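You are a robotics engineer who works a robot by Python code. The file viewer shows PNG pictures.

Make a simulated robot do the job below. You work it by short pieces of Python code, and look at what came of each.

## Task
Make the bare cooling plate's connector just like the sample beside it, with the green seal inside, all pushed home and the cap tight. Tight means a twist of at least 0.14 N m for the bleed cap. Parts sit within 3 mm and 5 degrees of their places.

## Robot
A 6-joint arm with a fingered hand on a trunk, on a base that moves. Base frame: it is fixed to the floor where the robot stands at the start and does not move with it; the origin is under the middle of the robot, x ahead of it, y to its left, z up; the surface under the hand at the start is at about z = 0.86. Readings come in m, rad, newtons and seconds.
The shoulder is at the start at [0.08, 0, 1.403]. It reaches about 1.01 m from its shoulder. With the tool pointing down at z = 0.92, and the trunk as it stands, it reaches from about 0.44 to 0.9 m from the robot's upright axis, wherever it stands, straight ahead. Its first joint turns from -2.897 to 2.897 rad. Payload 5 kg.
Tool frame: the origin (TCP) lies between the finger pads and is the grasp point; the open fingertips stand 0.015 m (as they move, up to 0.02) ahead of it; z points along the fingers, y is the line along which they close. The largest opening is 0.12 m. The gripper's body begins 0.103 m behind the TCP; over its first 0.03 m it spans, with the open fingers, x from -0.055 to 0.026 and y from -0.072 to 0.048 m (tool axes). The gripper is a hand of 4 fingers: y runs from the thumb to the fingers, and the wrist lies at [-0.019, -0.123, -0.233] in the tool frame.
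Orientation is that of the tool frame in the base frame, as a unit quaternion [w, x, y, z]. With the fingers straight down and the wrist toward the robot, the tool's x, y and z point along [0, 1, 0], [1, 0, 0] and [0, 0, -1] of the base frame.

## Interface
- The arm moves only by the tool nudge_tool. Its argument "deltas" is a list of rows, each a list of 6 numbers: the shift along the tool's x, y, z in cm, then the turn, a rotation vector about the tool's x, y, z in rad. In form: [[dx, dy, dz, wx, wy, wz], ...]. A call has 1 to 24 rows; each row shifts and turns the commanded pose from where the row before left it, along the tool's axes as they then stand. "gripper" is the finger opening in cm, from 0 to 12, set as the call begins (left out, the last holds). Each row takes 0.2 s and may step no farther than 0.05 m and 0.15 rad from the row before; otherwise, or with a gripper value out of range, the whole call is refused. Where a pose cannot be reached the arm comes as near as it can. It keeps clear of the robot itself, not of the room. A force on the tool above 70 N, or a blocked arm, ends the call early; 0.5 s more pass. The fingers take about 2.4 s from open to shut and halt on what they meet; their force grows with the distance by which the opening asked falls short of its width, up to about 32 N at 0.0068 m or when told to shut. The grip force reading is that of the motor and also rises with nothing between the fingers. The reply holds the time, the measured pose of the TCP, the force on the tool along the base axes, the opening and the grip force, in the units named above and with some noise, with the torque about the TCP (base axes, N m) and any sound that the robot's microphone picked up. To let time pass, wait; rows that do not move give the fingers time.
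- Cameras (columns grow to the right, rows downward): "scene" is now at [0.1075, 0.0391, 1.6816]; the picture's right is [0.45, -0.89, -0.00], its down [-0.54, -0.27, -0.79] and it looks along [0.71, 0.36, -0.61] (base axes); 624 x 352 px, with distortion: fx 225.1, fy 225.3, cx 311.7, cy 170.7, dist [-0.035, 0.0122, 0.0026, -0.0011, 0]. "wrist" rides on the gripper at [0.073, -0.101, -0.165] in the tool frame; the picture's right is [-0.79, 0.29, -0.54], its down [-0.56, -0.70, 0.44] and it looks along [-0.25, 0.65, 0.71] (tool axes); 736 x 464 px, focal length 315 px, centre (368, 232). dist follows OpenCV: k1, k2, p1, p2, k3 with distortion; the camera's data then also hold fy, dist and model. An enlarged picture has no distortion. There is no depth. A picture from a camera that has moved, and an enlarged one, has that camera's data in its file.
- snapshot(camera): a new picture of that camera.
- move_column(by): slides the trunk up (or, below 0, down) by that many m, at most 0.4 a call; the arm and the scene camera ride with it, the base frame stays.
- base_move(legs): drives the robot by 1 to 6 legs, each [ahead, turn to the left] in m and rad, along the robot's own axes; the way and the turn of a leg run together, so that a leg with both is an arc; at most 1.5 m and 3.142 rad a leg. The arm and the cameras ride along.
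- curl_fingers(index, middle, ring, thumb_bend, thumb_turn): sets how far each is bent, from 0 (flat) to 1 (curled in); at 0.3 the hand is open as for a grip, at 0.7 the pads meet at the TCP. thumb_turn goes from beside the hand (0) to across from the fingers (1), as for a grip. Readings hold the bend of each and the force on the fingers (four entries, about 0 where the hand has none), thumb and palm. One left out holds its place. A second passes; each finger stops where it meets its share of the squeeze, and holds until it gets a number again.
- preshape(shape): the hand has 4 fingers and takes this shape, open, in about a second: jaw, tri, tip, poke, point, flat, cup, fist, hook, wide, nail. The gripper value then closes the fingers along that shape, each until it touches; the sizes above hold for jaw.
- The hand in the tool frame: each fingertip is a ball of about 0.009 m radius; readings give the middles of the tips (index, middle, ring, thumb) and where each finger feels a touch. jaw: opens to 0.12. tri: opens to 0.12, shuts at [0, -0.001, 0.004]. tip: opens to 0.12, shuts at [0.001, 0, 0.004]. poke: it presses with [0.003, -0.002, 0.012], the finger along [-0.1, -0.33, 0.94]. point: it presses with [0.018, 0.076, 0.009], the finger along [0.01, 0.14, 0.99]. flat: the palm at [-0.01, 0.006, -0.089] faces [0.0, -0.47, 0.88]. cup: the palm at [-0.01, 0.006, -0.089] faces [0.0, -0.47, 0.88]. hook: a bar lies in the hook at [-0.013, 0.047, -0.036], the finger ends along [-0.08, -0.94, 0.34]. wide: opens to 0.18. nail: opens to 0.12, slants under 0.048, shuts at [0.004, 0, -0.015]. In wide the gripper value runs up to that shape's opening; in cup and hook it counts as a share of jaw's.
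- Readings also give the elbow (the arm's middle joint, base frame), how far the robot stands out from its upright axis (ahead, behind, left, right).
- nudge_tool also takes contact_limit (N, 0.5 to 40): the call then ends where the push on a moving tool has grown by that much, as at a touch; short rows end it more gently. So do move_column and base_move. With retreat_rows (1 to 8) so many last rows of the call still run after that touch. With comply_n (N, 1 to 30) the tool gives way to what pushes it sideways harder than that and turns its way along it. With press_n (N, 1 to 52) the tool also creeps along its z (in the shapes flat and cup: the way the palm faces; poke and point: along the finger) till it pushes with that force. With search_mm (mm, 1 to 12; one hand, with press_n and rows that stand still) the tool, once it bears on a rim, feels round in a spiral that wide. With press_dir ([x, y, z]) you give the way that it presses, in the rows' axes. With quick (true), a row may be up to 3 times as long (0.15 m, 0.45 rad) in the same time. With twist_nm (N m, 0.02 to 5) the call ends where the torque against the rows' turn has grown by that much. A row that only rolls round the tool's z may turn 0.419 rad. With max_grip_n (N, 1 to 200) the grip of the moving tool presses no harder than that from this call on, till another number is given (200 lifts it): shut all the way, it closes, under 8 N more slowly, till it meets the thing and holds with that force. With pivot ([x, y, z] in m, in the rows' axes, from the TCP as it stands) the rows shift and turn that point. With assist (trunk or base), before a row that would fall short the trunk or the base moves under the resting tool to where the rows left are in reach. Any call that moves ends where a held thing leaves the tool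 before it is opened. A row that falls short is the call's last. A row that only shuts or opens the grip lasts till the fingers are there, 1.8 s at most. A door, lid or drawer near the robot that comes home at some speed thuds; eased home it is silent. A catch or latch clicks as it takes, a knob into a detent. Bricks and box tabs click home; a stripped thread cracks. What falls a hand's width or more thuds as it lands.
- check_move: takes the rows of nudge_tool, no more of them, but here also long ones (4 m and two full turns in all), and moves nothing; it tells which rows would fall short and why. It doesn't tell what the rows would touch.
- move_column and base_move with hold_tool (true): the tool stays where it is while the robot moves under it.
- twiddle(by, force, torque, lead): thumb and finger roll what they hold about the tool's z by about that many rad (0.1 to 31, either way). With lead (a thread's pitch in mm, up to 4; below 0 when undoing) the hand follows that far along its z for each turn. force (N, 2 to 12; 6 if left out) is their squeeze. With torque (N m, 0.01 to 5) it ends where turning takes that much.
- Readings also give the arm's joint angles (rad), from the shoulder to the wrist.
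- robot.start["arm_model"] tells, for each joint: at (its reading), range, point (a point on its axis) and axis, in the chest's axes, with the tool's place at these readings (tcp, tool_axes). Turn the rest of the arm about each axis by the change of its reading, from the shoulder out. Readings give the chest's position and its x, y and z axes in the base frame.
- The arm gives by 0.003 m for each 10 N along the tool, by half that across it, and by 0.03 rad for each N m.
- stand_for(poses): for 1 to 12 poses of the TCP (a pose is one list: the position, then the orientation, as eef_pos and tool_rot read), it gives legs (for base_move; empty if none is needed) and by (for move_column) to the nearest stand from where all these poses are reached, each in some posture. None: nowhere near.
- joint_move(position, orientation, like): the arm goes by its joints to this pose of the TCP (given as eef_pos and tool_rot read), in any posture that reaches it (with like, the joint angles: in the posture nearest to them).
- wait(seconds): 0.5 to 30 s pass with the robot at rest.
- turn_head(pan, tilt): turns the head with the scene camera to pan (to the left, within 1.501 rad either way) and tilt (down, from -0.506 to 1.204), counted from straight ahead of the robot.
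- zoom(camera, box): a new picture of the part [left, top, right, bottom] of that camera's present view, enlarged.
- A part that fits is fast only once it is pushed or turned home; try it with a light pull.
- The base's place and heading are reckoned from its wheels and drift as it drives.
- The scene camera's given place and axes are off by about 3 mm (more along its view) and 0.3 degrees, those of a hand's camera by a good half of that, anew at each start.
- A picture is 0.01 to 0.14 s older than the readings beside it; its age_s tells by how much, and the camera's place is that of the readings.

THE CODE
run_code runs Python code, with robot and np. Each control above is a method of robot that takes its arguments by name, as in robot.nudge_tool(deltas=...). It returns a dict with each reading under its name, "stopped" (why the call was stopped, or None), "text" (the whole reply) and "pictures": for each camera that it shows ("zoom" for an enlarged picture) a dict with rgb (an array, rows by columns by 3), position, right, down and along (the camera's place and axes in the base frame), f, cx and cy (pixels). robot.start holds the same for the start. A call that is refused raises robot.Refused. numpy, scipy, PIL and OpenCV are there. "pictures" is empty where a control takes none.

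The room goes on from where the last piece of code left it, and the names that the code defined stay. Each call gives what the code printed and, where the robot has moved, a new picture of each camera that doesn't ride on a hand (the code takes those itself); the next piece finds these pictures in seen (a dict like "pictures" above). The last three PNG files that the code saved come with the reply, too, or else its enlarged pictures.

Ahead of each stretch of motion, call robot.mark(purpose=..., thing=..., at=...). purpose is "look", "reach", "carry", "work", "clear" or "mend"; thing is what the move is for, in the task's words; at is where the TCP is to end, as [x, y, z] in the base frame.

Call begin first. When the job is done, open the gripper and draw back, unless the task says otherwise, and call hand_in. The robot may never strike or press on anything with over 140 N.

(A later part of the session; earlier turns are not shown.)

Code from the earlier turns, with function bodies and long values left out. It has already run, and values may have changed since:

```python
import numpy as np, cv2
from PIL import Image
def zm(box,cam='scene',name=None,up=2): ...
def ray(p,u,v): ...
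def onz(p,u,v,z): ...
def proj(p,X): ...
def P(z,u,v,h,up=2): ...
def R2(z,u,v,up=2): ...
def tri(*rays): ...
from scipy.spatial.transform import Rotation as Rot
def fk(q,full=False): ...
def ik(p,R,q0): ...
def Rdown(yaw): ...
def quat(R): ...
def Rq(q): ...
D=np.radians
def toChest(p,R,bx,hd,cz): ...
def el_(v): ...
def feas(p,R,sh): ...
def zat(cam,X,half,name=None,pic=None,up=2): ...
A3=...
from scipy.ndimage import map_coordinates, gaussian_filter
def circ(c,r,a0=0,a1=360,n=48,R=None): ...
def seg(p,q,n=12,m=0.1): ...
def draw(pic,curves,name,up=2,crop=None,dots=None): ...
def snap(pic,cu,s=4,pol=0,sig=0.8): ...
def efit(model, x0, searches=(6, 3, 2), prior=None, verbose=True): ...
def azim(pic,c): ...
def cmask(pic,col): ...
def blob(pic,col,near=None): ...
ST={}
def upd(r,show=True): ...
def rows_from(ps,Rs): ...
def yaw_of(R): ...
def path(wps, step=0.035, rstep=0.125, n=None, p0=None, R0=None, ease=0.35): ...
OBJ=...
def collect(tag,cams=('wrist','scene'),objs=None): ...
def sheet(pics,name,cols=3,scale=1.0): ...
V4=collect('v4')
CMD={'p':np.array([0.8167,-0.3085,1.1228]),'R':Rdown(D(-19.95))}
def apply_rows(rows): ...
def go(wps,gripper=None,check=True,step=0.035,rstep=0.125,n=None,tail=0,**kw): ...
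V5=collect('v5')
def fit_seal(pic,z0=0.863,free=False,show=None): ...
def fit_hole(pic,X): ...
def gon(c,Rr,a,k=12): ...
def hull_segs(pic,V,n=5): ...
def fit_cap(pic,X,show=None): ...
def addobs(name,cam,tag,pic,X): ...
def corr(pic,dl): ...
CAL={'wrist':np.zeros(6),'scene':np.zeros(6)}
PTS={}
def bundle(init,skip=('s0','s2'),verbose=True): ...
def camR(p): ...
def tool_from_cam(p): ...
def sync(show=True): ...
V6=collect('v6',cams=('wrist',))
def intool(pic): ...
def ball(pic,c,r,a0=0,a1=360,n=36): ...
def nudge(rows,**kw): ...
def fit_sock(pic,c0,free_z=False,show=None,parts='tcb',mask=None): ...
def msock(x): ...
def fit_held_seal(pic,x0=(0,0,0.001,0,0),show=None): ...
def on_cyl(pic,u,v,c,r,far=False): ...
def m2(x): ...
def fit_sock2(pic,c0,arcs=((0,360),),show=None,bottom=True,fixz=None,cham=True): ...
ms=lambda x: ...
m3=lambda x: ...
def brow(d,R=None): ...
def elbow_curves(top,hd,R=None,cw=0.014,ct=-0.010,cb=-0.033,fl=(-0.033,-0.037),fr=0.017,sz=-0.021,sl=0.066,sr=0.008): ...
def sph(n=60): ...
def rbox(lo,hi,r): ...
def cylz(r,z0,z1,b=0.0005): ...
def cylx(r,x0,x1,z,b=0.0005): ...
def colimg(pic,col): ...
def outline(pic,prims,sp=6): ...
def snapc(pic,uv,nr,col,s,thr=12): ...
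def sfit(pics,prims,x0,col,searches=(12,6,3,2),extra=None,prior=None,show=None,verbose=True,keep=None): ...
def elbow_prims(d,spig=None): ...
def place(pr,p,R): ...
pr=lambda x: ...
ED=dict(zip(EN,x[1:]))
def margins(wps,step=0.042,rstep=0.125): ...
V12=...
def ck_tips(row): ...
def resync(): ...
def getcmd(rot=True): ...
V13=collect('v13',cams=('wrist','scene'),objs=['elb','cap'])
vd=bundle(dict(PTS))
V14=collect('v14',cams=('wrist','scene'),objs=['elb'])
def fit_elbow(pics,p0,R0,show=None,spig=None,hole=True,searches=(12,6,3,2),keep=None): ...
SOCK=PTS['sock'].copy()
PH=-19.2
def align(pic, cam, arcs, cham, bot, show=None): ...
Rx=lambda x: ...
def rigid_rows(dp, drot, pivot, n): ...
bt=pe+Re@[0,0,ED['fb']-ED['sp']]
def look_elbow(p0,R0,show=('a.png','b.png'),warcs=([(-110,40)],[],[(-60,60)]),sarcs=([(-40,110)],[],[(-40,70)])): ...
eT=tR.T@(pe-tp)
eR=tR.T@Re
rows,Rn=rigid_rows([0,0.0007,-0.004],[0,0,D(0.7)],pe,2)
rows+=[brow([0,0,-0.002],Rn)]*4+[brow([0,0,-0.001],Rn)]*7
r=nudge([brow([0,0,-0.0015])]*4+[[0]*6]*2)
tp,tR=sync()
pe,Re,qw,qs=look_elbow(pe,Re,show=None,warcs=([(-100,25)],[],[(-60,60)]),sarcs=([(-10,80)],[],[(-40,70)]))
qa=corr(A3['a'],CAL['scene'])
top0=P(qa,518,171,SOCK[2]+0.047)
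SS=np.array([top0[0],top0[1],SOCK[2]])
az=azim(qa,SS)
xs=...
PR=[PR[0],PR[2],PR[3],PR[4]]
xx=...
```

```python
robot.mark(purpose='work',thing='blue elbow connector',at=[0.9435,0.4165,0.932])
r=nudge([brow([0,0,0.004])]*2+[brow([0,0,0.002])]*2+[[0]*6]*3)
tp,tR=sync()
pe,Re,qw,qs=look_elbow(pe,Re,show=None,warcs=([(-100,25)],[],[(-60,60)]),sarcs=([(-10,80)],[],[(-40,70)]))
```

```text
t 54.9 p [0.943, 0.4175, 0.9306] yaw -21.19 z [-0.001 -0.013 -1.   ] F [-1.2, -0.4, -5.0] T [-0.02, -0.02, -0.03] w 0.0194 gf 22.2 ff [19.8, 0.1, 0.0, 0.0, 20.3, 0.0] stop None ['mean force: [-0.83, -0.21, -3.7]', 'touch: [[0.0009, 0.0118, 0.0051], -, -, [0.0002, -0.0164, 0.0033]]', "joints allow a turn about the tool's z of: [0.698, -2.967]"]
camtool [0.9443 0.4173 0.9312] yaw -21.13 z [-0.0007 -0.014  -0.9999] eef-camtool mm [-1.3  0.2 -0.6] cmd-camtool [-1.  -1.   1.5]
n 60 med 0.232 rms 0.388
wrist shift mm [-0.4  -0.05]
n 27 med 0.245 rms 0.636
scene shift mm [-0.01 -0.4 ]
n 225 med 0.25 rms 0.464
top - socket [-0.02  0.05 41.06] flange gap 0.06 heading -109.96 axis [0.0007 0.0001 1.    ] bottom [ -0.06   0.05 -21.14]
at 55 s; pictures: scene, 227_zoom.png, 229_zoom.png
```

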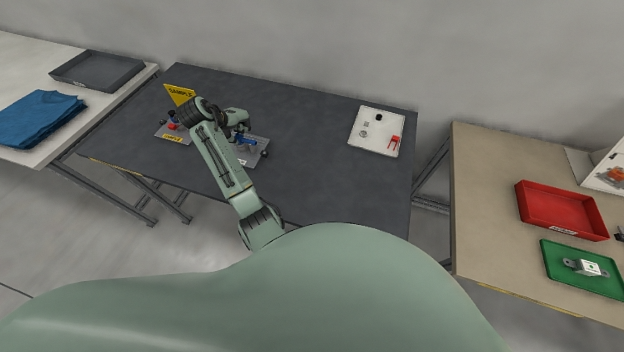

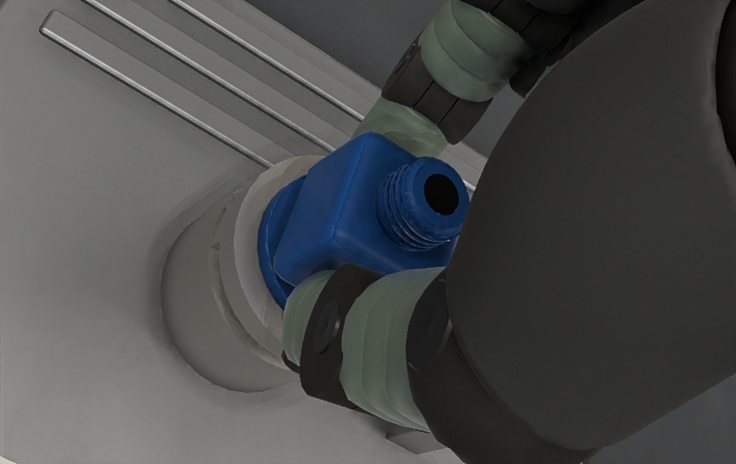

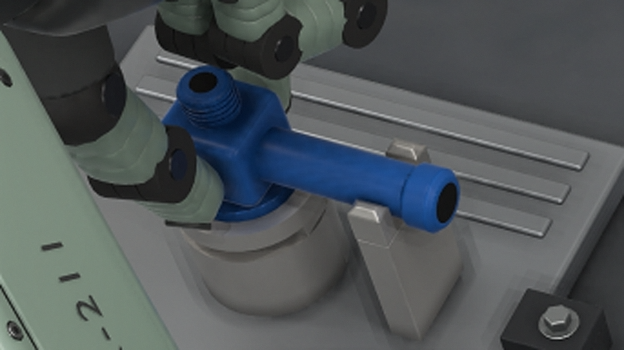

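```python
CN=['hd','hw','hh','hz','py','pw','pt','pl','tl']
CD=dict(hd=0.020,hw=0.014,hh=0.016,hz=0.0,py=0.012,pw=0.0025,pt=0.0035,pl=0.05,tl=0.006)
def clip_prims(d):
    o=[rbox([-d['hd'],-d['hw'],d['hz']],[0,d['hw'],d['hh']],0.001)]
    for s in (1,-1):
        y=s*d['py'];pts=[[x,y+a*d['pw'],z] for x in (-0.002,d['pl']-d['tl']) for a in (1,-1) for z in (0,d['pt'])]
        pts+=[[d['pl'],y+a*0.0007,d['pt']/2+b*0.0006] for a in (1,-1) for b in (1,-1)]
        o.append(np.array(pts))
    return o
K4=corr(V4['wrist','clip'],CAL['wrist']+vd['wrist','v4']);Ks=corr(V4['scene','clip'],CAL['scene']+vd['scene','v4']);K3=corr(A3['w'],CAL['wrist']+vd['wrist','v3']);Ks3=corr(A3['c'],CAL['scene']+vd['scene','v3'])
K6=corr(V6['wrist','elb'],CAL['wrist']+vd['wrist','v6']);K5=corr(V5['wrist'],CAL['wrist']+vd['wrist','v5'])
FZ=PTS['seal'][2]-0.016
tl_=onz(K4,158,327,FZ+0.002);tr_=onz(K4,255,404,FZ+0.002);rl=onz(K4,358,187,FZ+0.003);rr_=onz(K4,445,256,FZ+0.003)
print(tl_,tr_,rl,rr_);o_=(rl+rr_)/2;dd=(tl_+tr_)/2-o_;h0=np.arctan2(dd[1],dd[0]);print(np.degrees(h0),np.linalg.norm(dd))
x0=np.r_[o_[0],o_[1],FZ,h0,[CD[k] for k in CN]]
pr=lambda x:place(clip_prims(dict(zip(CN,x[4:]))),x[:3],Rot.from_euler('z',x[3]).as_matrix())
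x=sfit([K4,Ks,K3,Ks3,K5],pr,x0,'r',prior=lambda x:np.r_[(x[4:]-x0[4:])/0.002,(x[2]-FZ)/0.0001],show=['a.png','b.png'])
print(x[:3],np.degrees(x[3]),{k:round(float(1000*v),1) for k,v in zip(CN,x[4:])})
CD=dict(zip(CN,x[4:]));CP=x[:3].copy();CH=x[3]
```

```text
[ 0.9305 -0.1533  0.8656] [ 0.9188 -0.1739  0.8656] [ 0.9723 -0.177   0.8666] [ 0.9613 -0.1972  0.8666]
150.81790370406193 0.048308459848189565
n 477 med 0.169 rms 0.716
[ 0.9661 -0.1874  0.8649] 150.7584104301526 {'hd': 19.4, 'hw': 13.8, 'hh': 16.6, 'hz': -0.9, 'py': 11.5, 'pw': 2.4, 'pt': 3.1, 'pl': 48.2, 'tl': 5.8}
at 55 s; pictures: a.png, b.png
```

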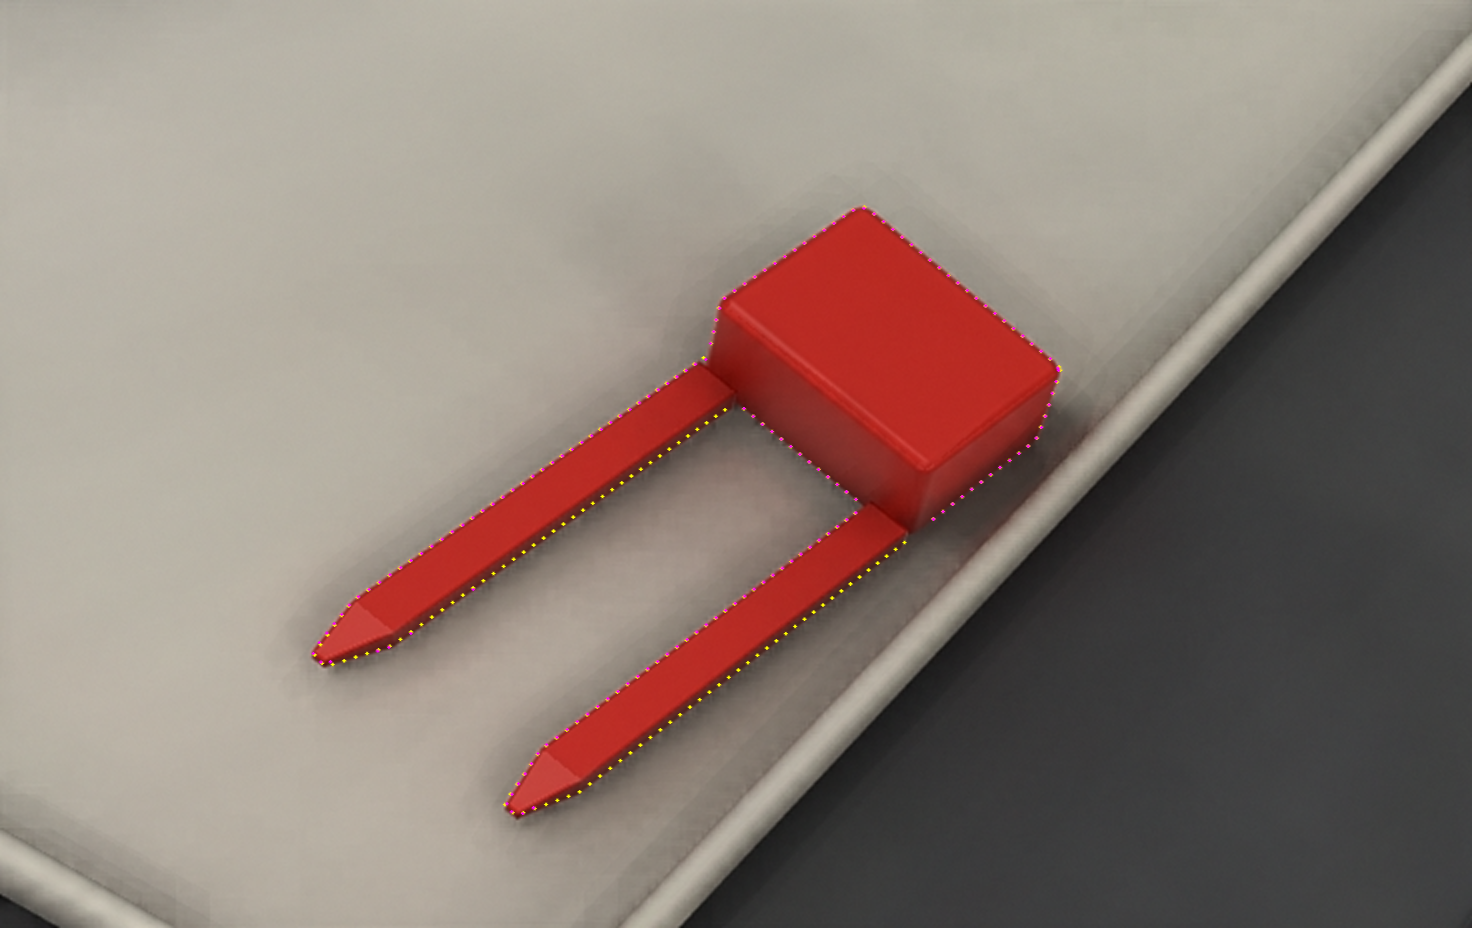

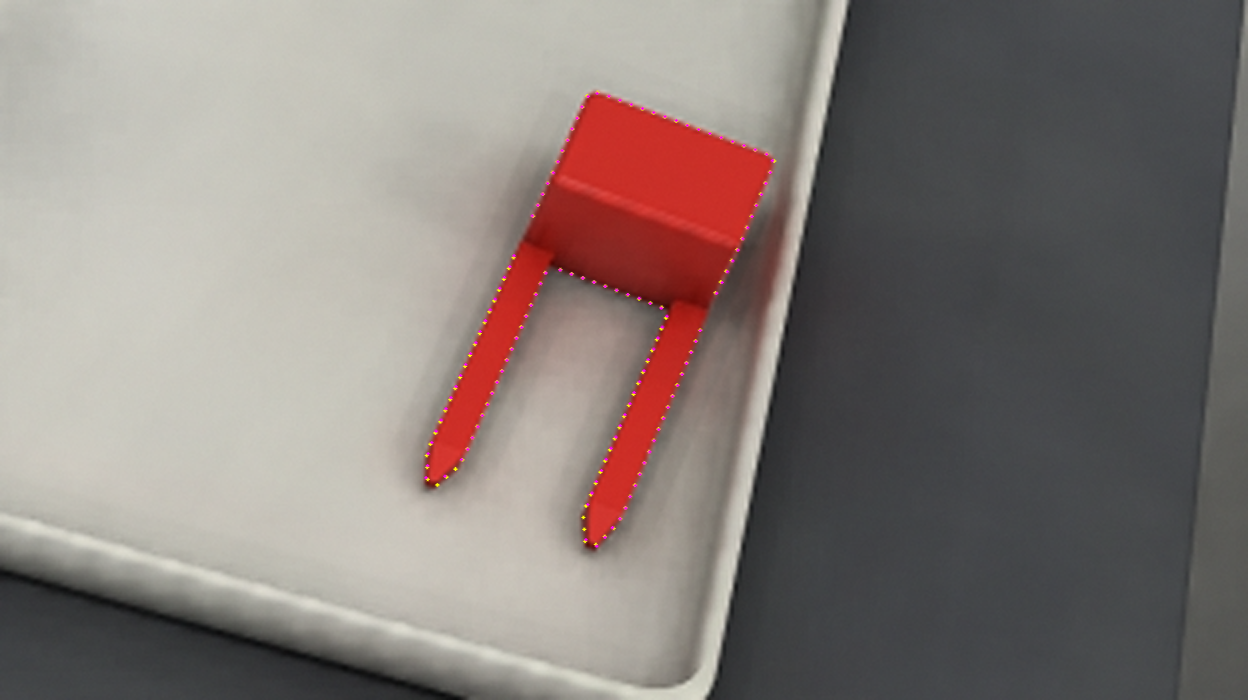

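```python
def plane(pic,a_,b_):
    o,d1_=R2(pic,*a_);_,d2_=R2(pic,*b_);n=np.cross(d1_,d2_);n/=np.linalg.norm(n);return n,n@o
Rc=Rot.from_euler('z',CH).as_matrix()
for nm,l1,l2 in (('outer',((683,928),(1472,90)),((850,0),(722,660))),('inner',((625,928),(1472,35)),((828,0),(702,660)))):
    n1,e1=plane(K4,*l1);n2,e2=plane(Ks,*l2)
    for xx in (-0.01,0.02):
        X=np.linalg.solve(np.array([n1,n2,Rc[:,0]]),[e1,e2,Rc[:,0]@CP+xx]);print(nm,X,'in clip frame mm',(1000*Rc.T@(X-CP)).round(1))
print('tray corner',tri(R2(corr(A3['c'],CAL['scene']),0,0),R2(K4,0,0))[0] if 0 else '')
# sample: fresh zoom
SAM=np.array([1.056,0.692,0.9103])
sm=zat('scene',SAM+[-0.01,-0.005,0.01],0.055,'a.png')
for nm,pic in (('A3',A3['a']),):
    qa=corr(pic,CAL['scene']);PR=elbow_prims(ED,0.003);PR=[PR[0],PR[2],PR[3],PR[4]]
    t0=P(qa,863,341,SOCK[2]+0.041+ED['sz'])-Rot.from_euler('z',D(-109.2)).apply([ED['sl'],0,0]);print(t0)
    xx=sfit([qa],lambda x:place(PR,[x[0],x[1],SOCK[2]+0.041],Rot.from_euler('z',x[2]).as_matrix()),[t0[0],t0[1],D(-109.2)],'b',(6,3,2),show=['b.png'])
    print(xx[:2],np.degrees(xx[2]));SAM=np.array([xx[0],xx[1],SOCK[2]])
    hp=P(qa,592,391,SOCK[2]+0.007);Rs_=Rot.from_euler('z',D(-19.2)).as_matrix();print('corner',1000*Rs_.T@(hp-SAM))
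    c0=hp-Rs_@[0,-CD['hw'],CD['hh']]
    CPR=clip_prims(CD)[:1]
    xc=sfit([qa],lambda x:place(CPR,SAM+Rot.from_euler('z',x[2]).apply([x[0],0,x[1]]),Rot.from_euler('z',x[2]).as_matrix()),[(Rs_.T@(c0-SAM))[0],c0[2]-SAM[2],D(-19.2)],'r',(8,4,2),show=['c.png'])
    print('sample clip: head front at',1000*xc[0],'origin z',1000*xc[1],np.degrees(xc[2]))
```

```text
outer [ 0.9632 -0.2131  0.8668] in clip frame mm [-10.   23.9   1.9]
outer [ 0.935  -0.2021  0.8673] in clip frame mm [20.  28.   2.3]
inner [ 0.965  -0.2099  0.8705] in clip frame mm [-10.   20.2   5.6]
inner [ 0.9367 -0.199   0.871 ] in clip frame mm [20.  24.5  6.1]
tray corner 
[1.0589 0.6937 0.9261]
n 61 med 0.302 rms 0.499
[1.0591 0.6948] -108.9883772790073
corner [-24.1907 -15.4283   7.    ]
n 40 med 0.054 rms 0.155
sample clip: head front at -23.309180834831345 origin z -10.632846948727895 -19.21328067014217
at 55 s; pictures: a.png, b.png, c.png
```

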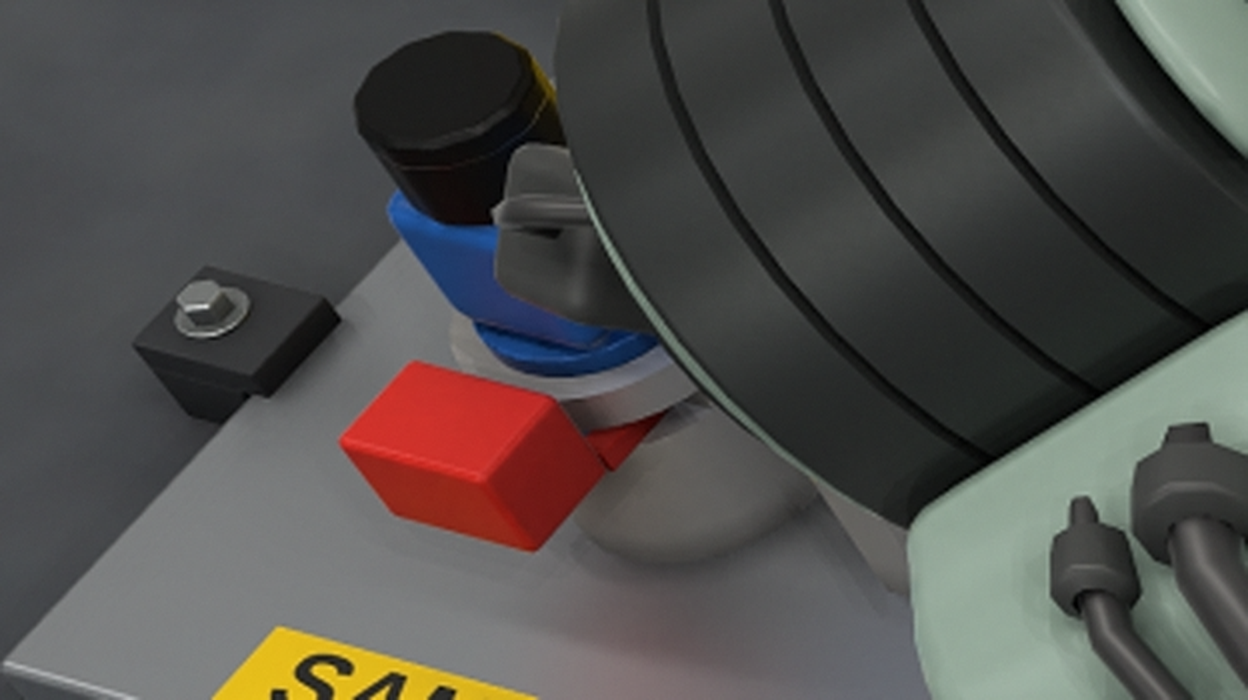

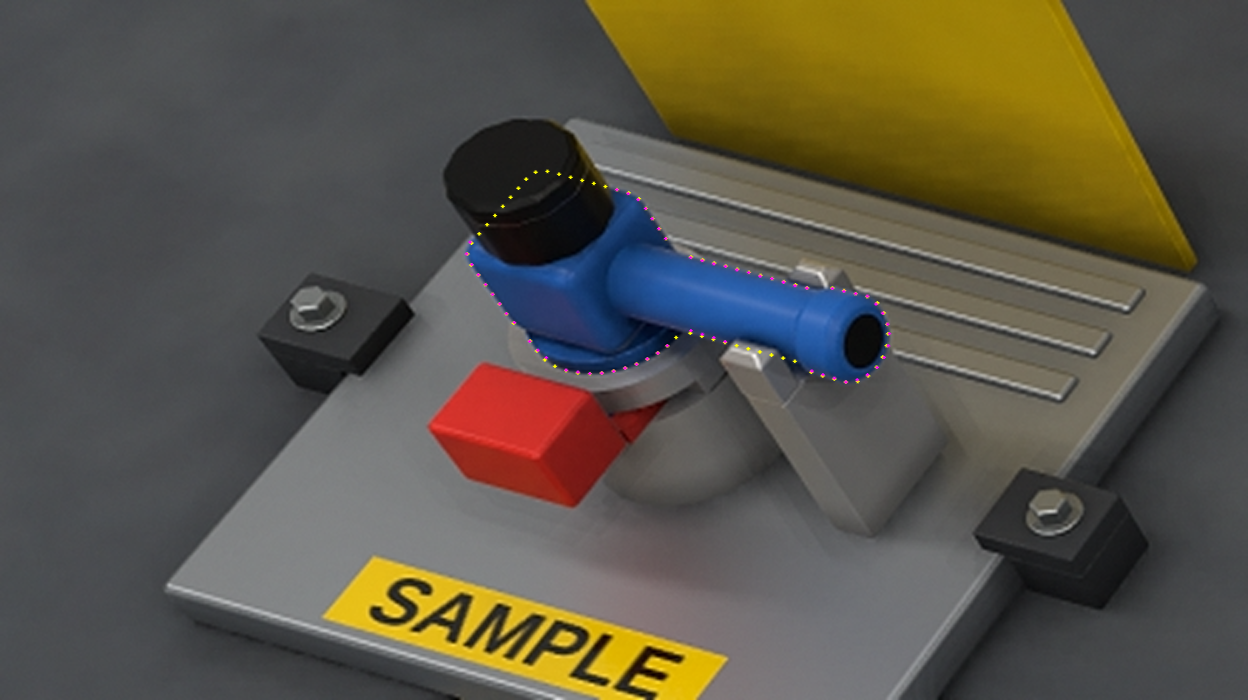

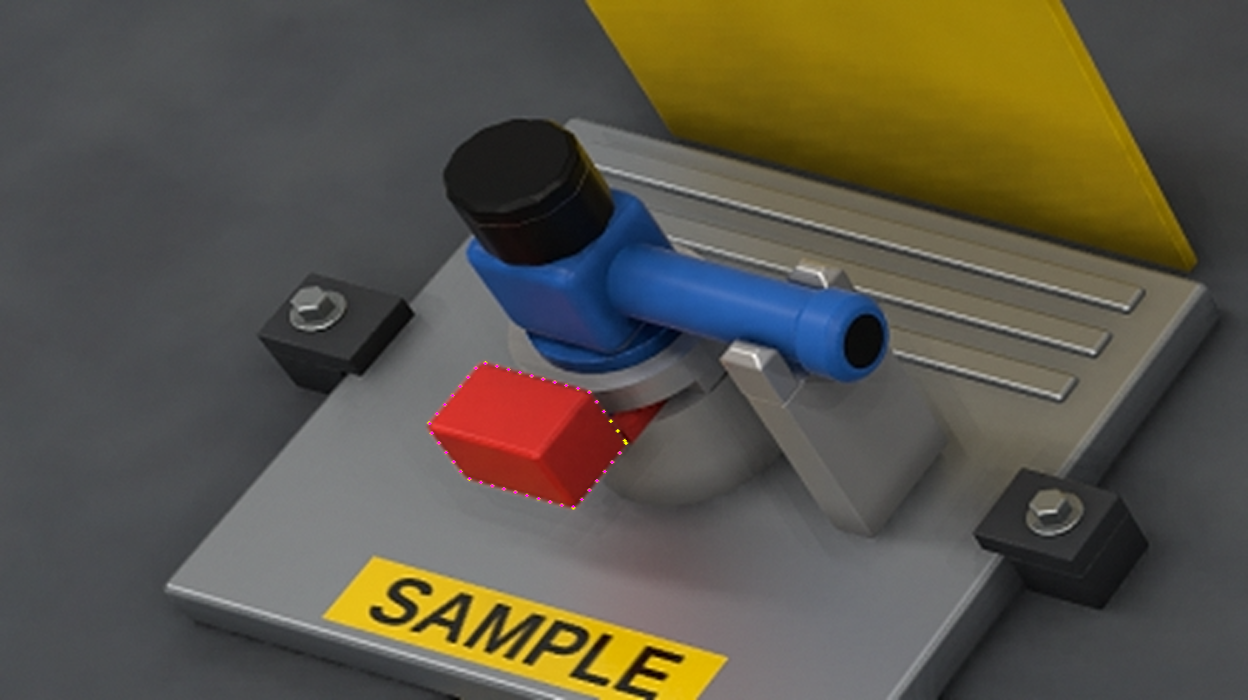

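```python
def cv_(Vw,key,tag): 
    cam=key if isinstance(key,str) else key[0]
    return corr(Vw[key],CAL[cam]+vd.get((cam,tag),np.zeros(6)))
far=[cv_(V4,('wrist','cap'),'v4'),cv_(V5,('wrist','cap'),'v5'),cv_(V6,('wrist','cap'),'v6'),cv_(V12,('wrist','cap'),'v12'),cv_(V13,('wrist','cap'),'v13'),cv_(V4,('scene','cap'),'v4')]
TH=D(-21.3);tn=np.array([np.cos(TH),np.sin(TH),0]);tl=np.array([-tn[1],tn[0],0])
rowsA=[];rowsb=[]
for pic in far:
    # walk outward from the cap across the far rim on the plane z=0.872
    res=[]
    for dl in np.linspace(-0.012,0.012,7):
        s=np.linspace(0.025,0.07,900);X=PTS['cap']+np.outer(s,tn)+dl*tl;X[:,2]=0.872
        uv=proj(pic,X);H,Wd=pic['rgb'].shape[:2];ok=(uv[:,0]>1)&(uv[:,0]<Wd-2)&(uv[:,1]>1)&(uv[:,1]<H-2)
        if ok.sum()<50: continue
        I=map_coordinates(gaussian_filter(pic['rgb'].mean(2),0.7),[uv[ok,1],uv[ok,0]],order=1);gI=gaussian_filter(np.gradient(I),3)
        k=gI.argmin()
        if I[min(k+15,len(I)-1)]<110: res.append(s[ok][k])
    if res:
        s0=np.median(res);o=pic['position']-PTS['cap'];slope=(s0-o@tn)/(pic['position'][2]-0.872)
        print('s %.2f slope %.2f'%(1000*s0,slope),len(res));rowsA.append([1,slope]);rowsb.append(s0)
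sol=np.linalg.lstsq(np.array(rowsA),np.array(rowsb),rcond=None)[0];print('edge at',sol[0],'height',0.872+sol[1])
# curled fingers, from the side view at the elbow pick
qs14=corr(V14['scene','elb'],CAL['scene']);tp14,tR14=tool_from_cam(V14['wrist'])
def on_tool_x(pic,u,v,x,tp,tR):
    o,d=R2(pic,u,v);o=tR.T@(o-tp);d=tR.T@d;return o+d*(x-o[0])/d[0]
for nm,uv,xx in (('mid DIP',(680,62),-0.002),('mid PIP',(480,70),-0.003),('idx DIP',(377,268),0.010),('idx PIP',(345,122),0.011),('th IP',(838,335),0.011),('th MP',(987,172),0.013),('idx nail',(400,365),0.008),('th nail',(750,447),0.007)):
    print(nm,(1000*on_tool_x(qs14,*uv,xx,tp14,tR14)).round(1))
Rp=Rot.from_euler('z',D(PH)).as_matrix()
qs4=corr(V4['scene','sock'],CAL['scene']+vd['scene','v4'])
B3=corr(A3['b'],CAL['scene']+vd['scene','v3'])
for nm,uv in (('base near-right',(826,493)),('base near-left',(795,486)),('base far-right',(879,403))):
    print(nm,(1000*Rp.T@(P(B3,*uv,SOCK[2]-0.038)-SOCK)).round(1))
X=P(B3,826,493,SOCK[2]-0.038)
for h in (0.008,0.012,0.016,0.02): print(h,(proj(B3,[X[0],X[1],SOCK[2]+h])[0]*2).round())
Image.fromarray(B3['rgb']).resize((1872,1050),Image.LANCZOS).crop((700,300,1500,800)).save('a.png')
```

```text
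s 49.88 slope 0.86 7
s 49.93 slope 0.72 3
s 49.68 slope 0.95 4
s 49.73 slope 0.97 5
s 49.48 slope 1.19 3
s 49.23 slope 1.19 7
edge at 0.05093113887339855 height 0.8706950068601342
mid DIP [ -2.   -3.5 -48.2]
mid PIP [ -3.   22.5 -37. ]
idx DIP [10.  28.9 -8.4]
idx PIP [ 11.   37.9 -34.8]
th IP [ 11.  -34.9 -19.1]
th MP [ 13.  -46.4 -56.4]
idx nail [ 8.  22.5 11.1]
th nail [  7.  -28.4  10.3]
base near-right [-14.7 -54.9 -38. ]
base near-left [-15.2 -47.  -38. ]
base far-right [ 13.5 -55.8 -38. ]
0.008 [786. 382.]
0.012 [782. 371.]
0.016 [779. 361.]
0.02 [775. 351.]
at 55 s; pictures: a.png
```

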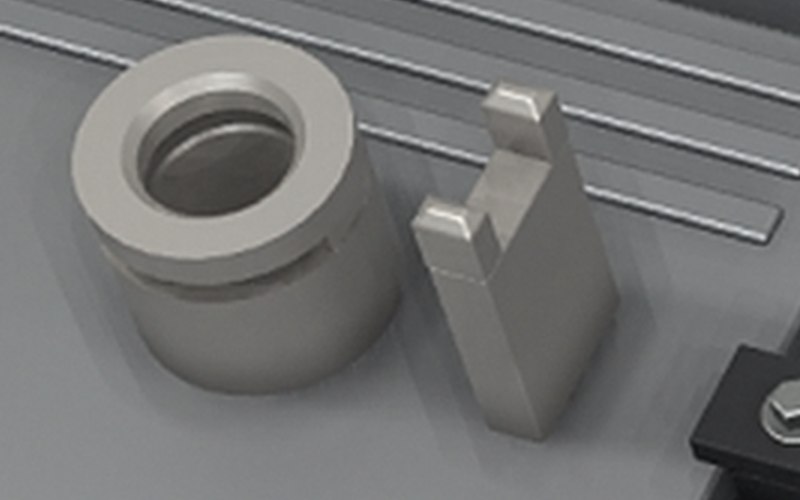

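```python
getcmd()
robot.mark(purpose='clear',thing='blue elbow connector',at=[0.944,0.412,0.975])
p=CMD['p'].copy();y0=yaw_of(CMD['R'])
Rc=Rot.from_euler('z',CH).as_matrix();cy_=np.degrees(CH)+90-360;print(cy_)
tilt=-0.05*Rdown(D(cy_))[:,0]
gc=CP+Rc@[-0.009,-0.017,0];gc[2]=0.888
pre=gc+[0,0,0.035]
wps=[(p+[0,0,0.04],y0),([0.955,0.28,0.99],-32),([0.975,-0.02,0.965],-88,tilt*0.6),(pre,cy_,tilt)]
o=margins(wps,0.042,0.125);assert np.nanmax(o[:,5])<1.97
rows=[[0]*6]+path(wps,0.042,0.125,None,CMD['p'],CMD['R'])
ck=robot.check_move(deltas=rows)['text'];print(ck[:60]);assert ck.startswith('every')
robot.mark(purpose='reach',thing='red clip',at=list(pre))
r=nudge(rows,gripper=6.7);print(r['fingertips']);tp,tR=sync()
OBJ['clip']=(list(CP+Rc@[0.008,0,0.005]),0.045);OBJ['sock']=(list(SOCK+[0,0,0.0]),0.05)
V16=collect('v16',objs=['clip','cap','sock']);print(V16.keys())
sheet([V16['wrist','clip'],V16['wrist'],V16['scene','clip'],V16['scene','sock']],'a.png',2,1.0)
```

```text
true cmd [0.9433 0.4163 0.9321] yaw -21.23 z [ 0.0004 -0.0084 -1.    ] was off mm [0.1 0.  0.6]
-119.2415895698474
20 rows; max d 0.716 max bend 1.99 min elbow z 0.997
Traceback (most recent call last):
  File "code48", line 10, in <module>
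    o=margins(wps,0.042,0.125);assert np.nanmax(o[:,5])<1.97
                                      ^^^^^^^^^^^^^^^^^^^^^^
AssertionError
at 55 s; pictures: scene
```

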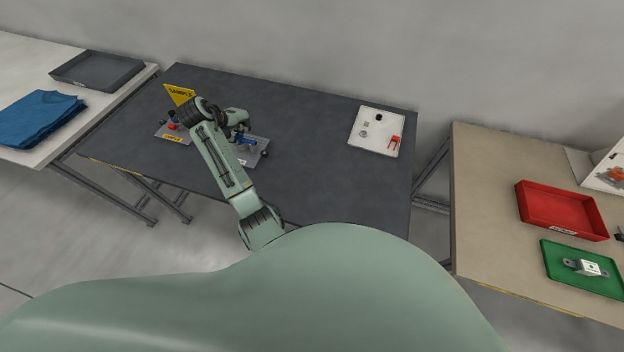

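```python
wps=[(p+[0,0,0.04],y0),([0.96,0.28,0.985],-26),([0.988,-0.02,0.955],-76,tilt*0.4),(pre,cy_,tilt)]
o=margins(wps,0.042,0.125);assert np.nanmax(o[:,5])<1.96
rows=[[0]*6]+path(wps,0.042,0.125,None,CMD['p'],CMD['R'])
ck=robot.check_move(deltas=rows)['text'];print(ck[:60]);assert ck.startswith('every')
robot.mark(purpose='reach',thing='red clip',at=list(pre))
r=nudge(rows,gripper=6.7);print(r['fingertips']);tp,tR=sync()
OBJ['clip']=(list(CP+Rc@[0.008,0,0.005]),0.045);OBJ['sock']=(list(SOCK+[0,0,0.0]),0.05)
V16=collect('v16',objs=['clip','cap','sock']);print(V16.keys())
sheet([V16['wrist','clip'],V16['wrist'],V16['scene','clip'],V16['scene','sock']],'a.png',2,1.0)
```

```text
21 rows; max d 0.716 max bend 1.89 min elbow z 0.993
every row is in reach
fingertips at the last pose, as now be
t 61.5 p [0.9829, -0.1789, 0.9231] yaw -119.32 z [-0.028 -0.044 -0.999] F [0.1, 0.4, 0.3] T [0.0, -0.01, -0.02] w 0.0657 gf 0.2 ff [0.0, 0.0, 0.0, 0.0, 0.0, 0.0] stop None ["joints allow a turn about the tool's z of: [0.175, -3.142]"]
[[0.0, 0.042, 0.0049], [-0.0112, -0.0048, -0.0561], [-0.033, -0.0083, -0.0648], [0.0002, -0.0437, 0.0024]]
camtool [ 0.982  -0.1791  0.9222] yaw -119.33 z [-0.0283 -0.0452 -0.9986] eef-camtool mm [0.9 0.2 0.9] cmd-camtool [0.3 2.2 0.8]
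dict_keys(['wrist', ('wrist', 'cap'), ('wrist', 'clip'), 'scene', ('scene', 'cap'), ('scene', 'clip'), ('scene', 'sock')])
at 62 s; pictures: scene, a.png
```

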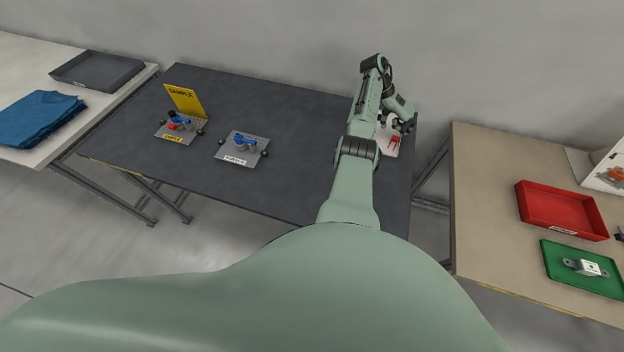

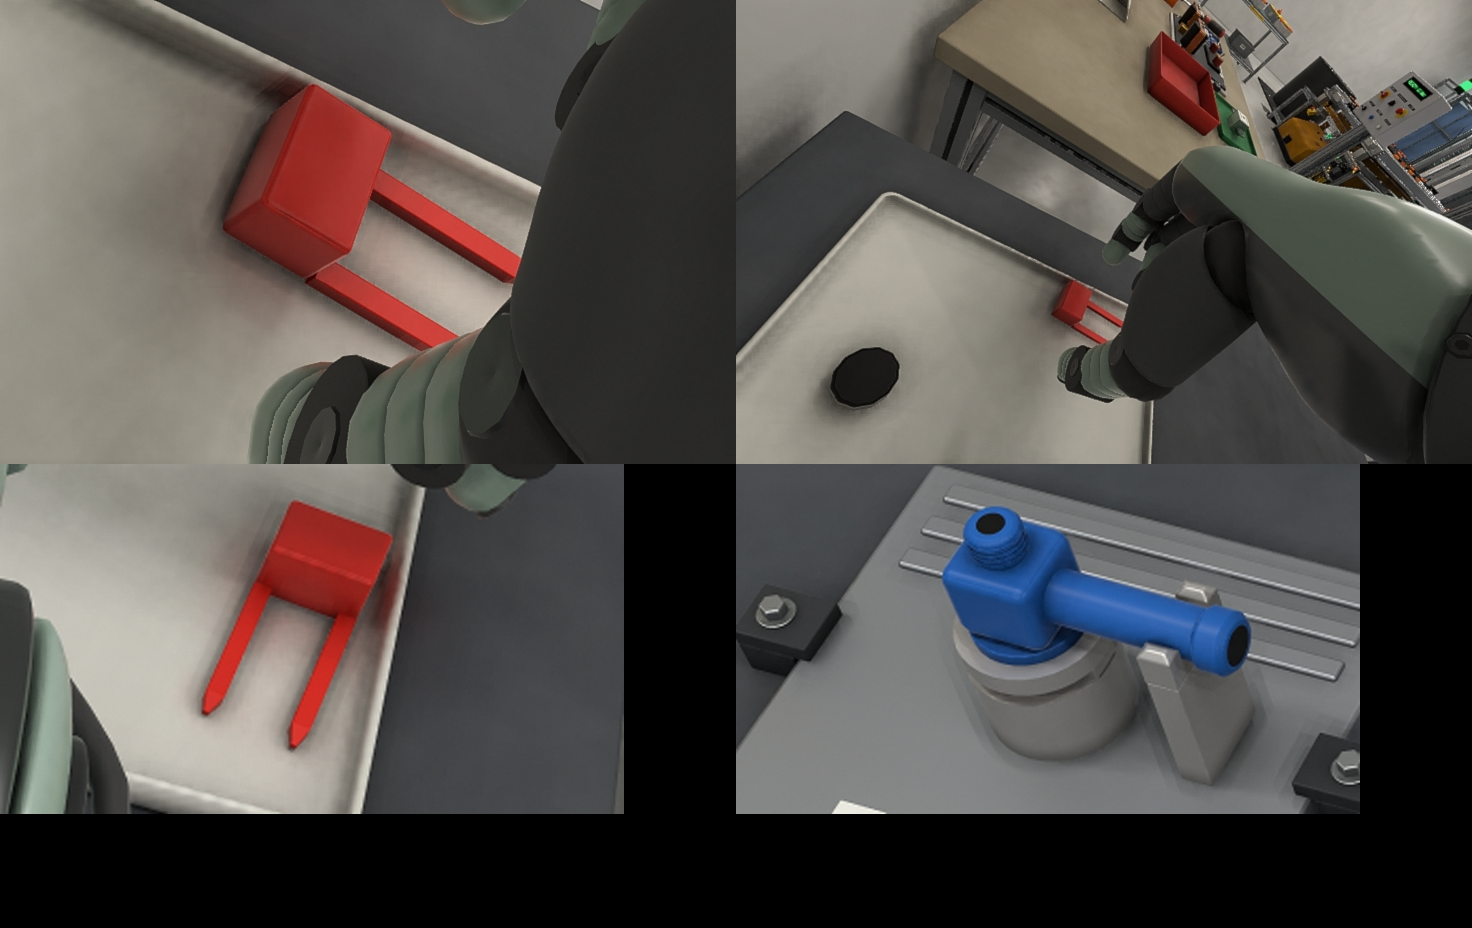

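```python
k=fit_cap(V16['wrist','cap'],PTS['cap']);print(k);addobs('cap','wrist','v16',V16['wrist','cap'],[k[0],k[1],PTS['cap'][2]])
k=fit_cap(V16['scene','cap'],PTS['cap']+[0.008,0,0]) if 0 else None
vd=bundle(dict(PTS));print({k:(1000*v).round(1) for k,v in vd.items() if k[1]=='v16'})
K4=cv_(V4,('wrist','clip'),'v4');Ks=cv_(V4,('scene','clip'),'v4');K16=cv_(V16,('wrist','clip'),'v16');K3=corr(A3['w'],CAL['wrist']+vd['wrist','v3'])
FZ=PTS['seal'][2]-0.016
CD0=dict(CD);CD0.update(hz=0,hh=0.0175,pt=0.004)
CN2=['hd','hw','hh','py','pw','pt','pl','tl']
def shift(q,a_,b_):
    q=dict(q);q['position']=q['position']+a_*q['right']+b_*q['down'];return q
x0=np.r_[CP[0],CP[1],FZ,CH,[CD0[k] for k in CN2]]
for pics,sh_ in (([K16],['a.png']),([K4,Ks],None)):
    x=sfit(pics,lambda x:place(clip_prims(dict(zip(CN2,x[4:]),hz=0)),x[:3],Rot.from_euler('z',x[3]).as_matrix()),x0,'r',prior=lambda x:np.r_[(x[4:]-x0[4:])/0.0003,(x[2]-FZ)/0.00001],show=sh_)
    print(x[:3],np.degrees(x[3]),{k:round(float(1000*v),1) for k,v in zip(CN2,x[4:])})
    if sh_: x16=x.copy()
n1,e1=plane(K16,(830,165),(1050,280)) if 0 else (None,None)
Image.fromarray(V16['wrist','clip']['rgb']).resize((1472,928),Image.LANCZOS).save('b.png')
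```

```text
[ 1.0968 -0.1501  0.0138  0.0133 -0.2125]
cost 21.6698777907055 wrist [-0.9  0.1 -1.6 -0.1 -0.2  3.5] scene [ 0.9  2.6  2.5 -3.4  3.3  1.9]
cap [ 1.0989 -0.1494  0.8718] [0.4 0.3 1.3]
hole [ 1.0082 -0.0687  0.9263] [0.3 0.3 1.2]
seal [ 1.064  -0.1854  0.8798] [0.4 0.3 1.3]
sock [0.9413 0.4175 0.9103] [1.  0.9 2.1]
{('wrist', 'v16'): array([-0.1,  0.3, -0.2, -0.2, -0.1, -0.1])}
n 184 med 0.098 rms 0.224
[ 0.9661 -0.187   0.8638] 150.4548366127766 {'hd': 19.6, 'hw': 13.7, 'hh': 17.6, 'py': 11.5, 'pw': 2.4, 'pt': 3.8, 'pl': 48.1, 'tl': 5.9}
n 346 med 0.18 rms 0.448
[ 0.9661 -0.1877  0.8638] 150.6816090817372 {'hd': 19.3, 'hw': 13.8, 'hh': 17.9, 'py': 11.5, 'pw': 2.3, 'pt': 4.7, 'pl': 48.2, 'tl': 5.8}
at 62 s; pictures: a.png, b.png
```

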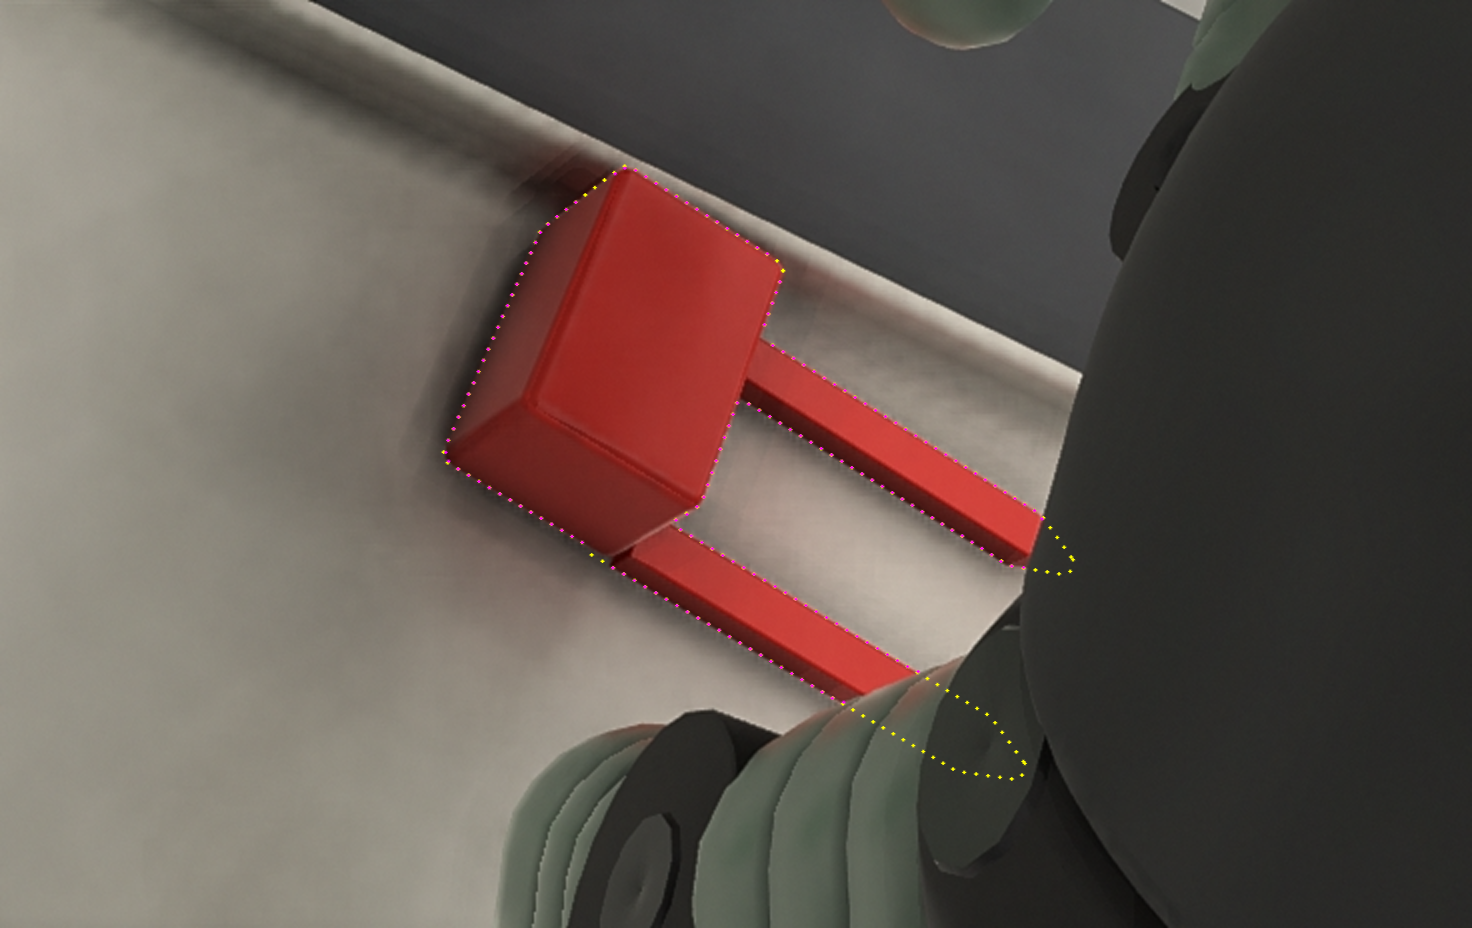

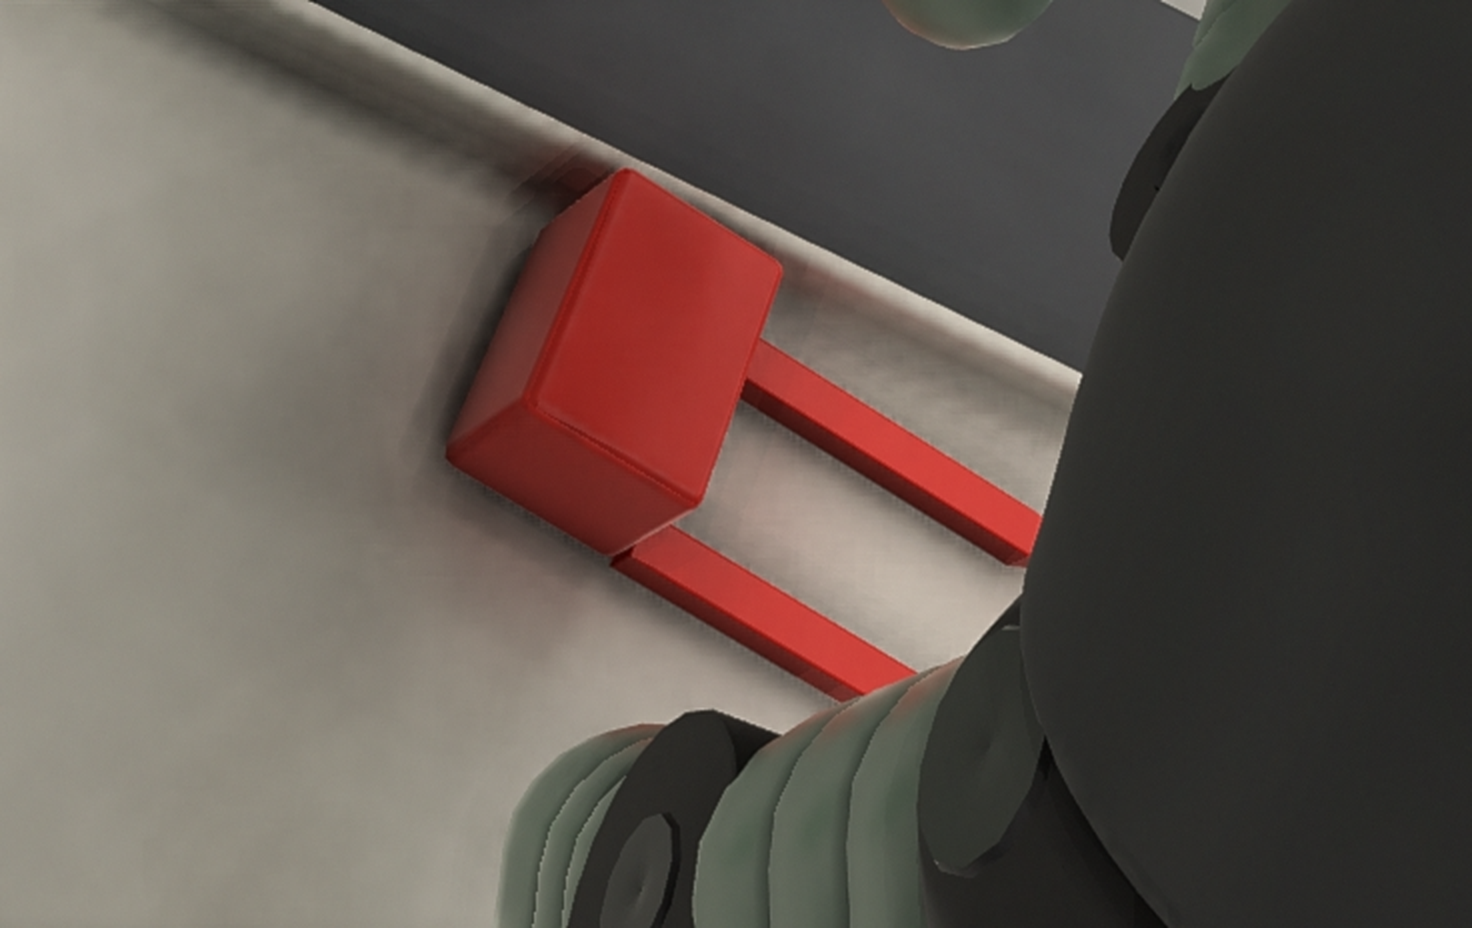

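```python
CP=np.array([0.9661,-0.1872,FZ]);CH=D(150.6);Rc=Rot.from_euler('z',CH).as_matrix()
CD=dict(hd=0.0195,hw=0.01375,hh=0.0176,hz=0,py=0.0115,pw=0.0024,pt=0.0039,pl=0.0481,tl=0.0059)
n1,e1=plane(K16,(310,0),(1080,373));X=CP+Rc@[-0.01,0.0239,0];X[2]=(e1-n1[:2]@X[:2])/n1[2];print('rim sharp-corner height',X[2],n1)
cy_=np.degrees(CH)+90-360;tilt=-0.047*Rdown(D(cy_))[:,0]
off=CMD['p']-(tp+ST['p'])/2;print(off)
gc=CP+Rc@[-0.0085,-0.0165,0];gc[2]=0.8872
robot.mark(purpose='reach',thing='red clip',at=list(gc))
r=go([(gc+off*0.5+[0,0,0.01],cy_,tilt),(gc+off*0.5,cy_,tilt)],step=0.008,contact_limit=3);tp,tR=sync()
ft=np.array(r['fingertips']);print('index in clip frame',1000*Rc.T@(tp+tR@ft[0]-CP),'thumb',1000*Rc.T@(tp+tR@ft[3]-CP))
V17=collect('v17',objs=['clip','cap'])
sheet([V17['wrist','clip'],V17['scene','clip']],'a.png',2,1.2)
```

```text
rim sharp-corner height 0.868700280236143 [ 0.309   0.7773 -0.548 ]
[-0.0002  0.0021  0.0003]
t 63.4 p [0.9824, -0.1761, 0.8856] yaw -119.32 z [-0.029 -0.046 -0.999] F [0.0, 0.0, 1.1] T [0.0, 0.01, 0.0] w 0.0657 gf 0.0 ff [0.1, 0.0, 0.0, 0.0, 0.0, 0.0] stop None ["joints allow a turn about the tool's z of: [0.175, -3.142]"]
cmd [ 0.9815 -0.176   0.8874] meas-cmd mm [ 0.9 -0.1 -1.8]
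camtool [ 0.9823 -0.1762  0.8872] yaw -119.24 z [-0.0283 -0.0457 -0.9986] eef-camtool mm [ 0.1  0.1 -1.6] cmd-camtool [-0.8  0.3  0.2]
index in clip frame [-8.8513 24.6774 20.7328] thumb [ -8.8187 -61.0333  18.6244]
at 63 s; pictures: scene, a.png
```

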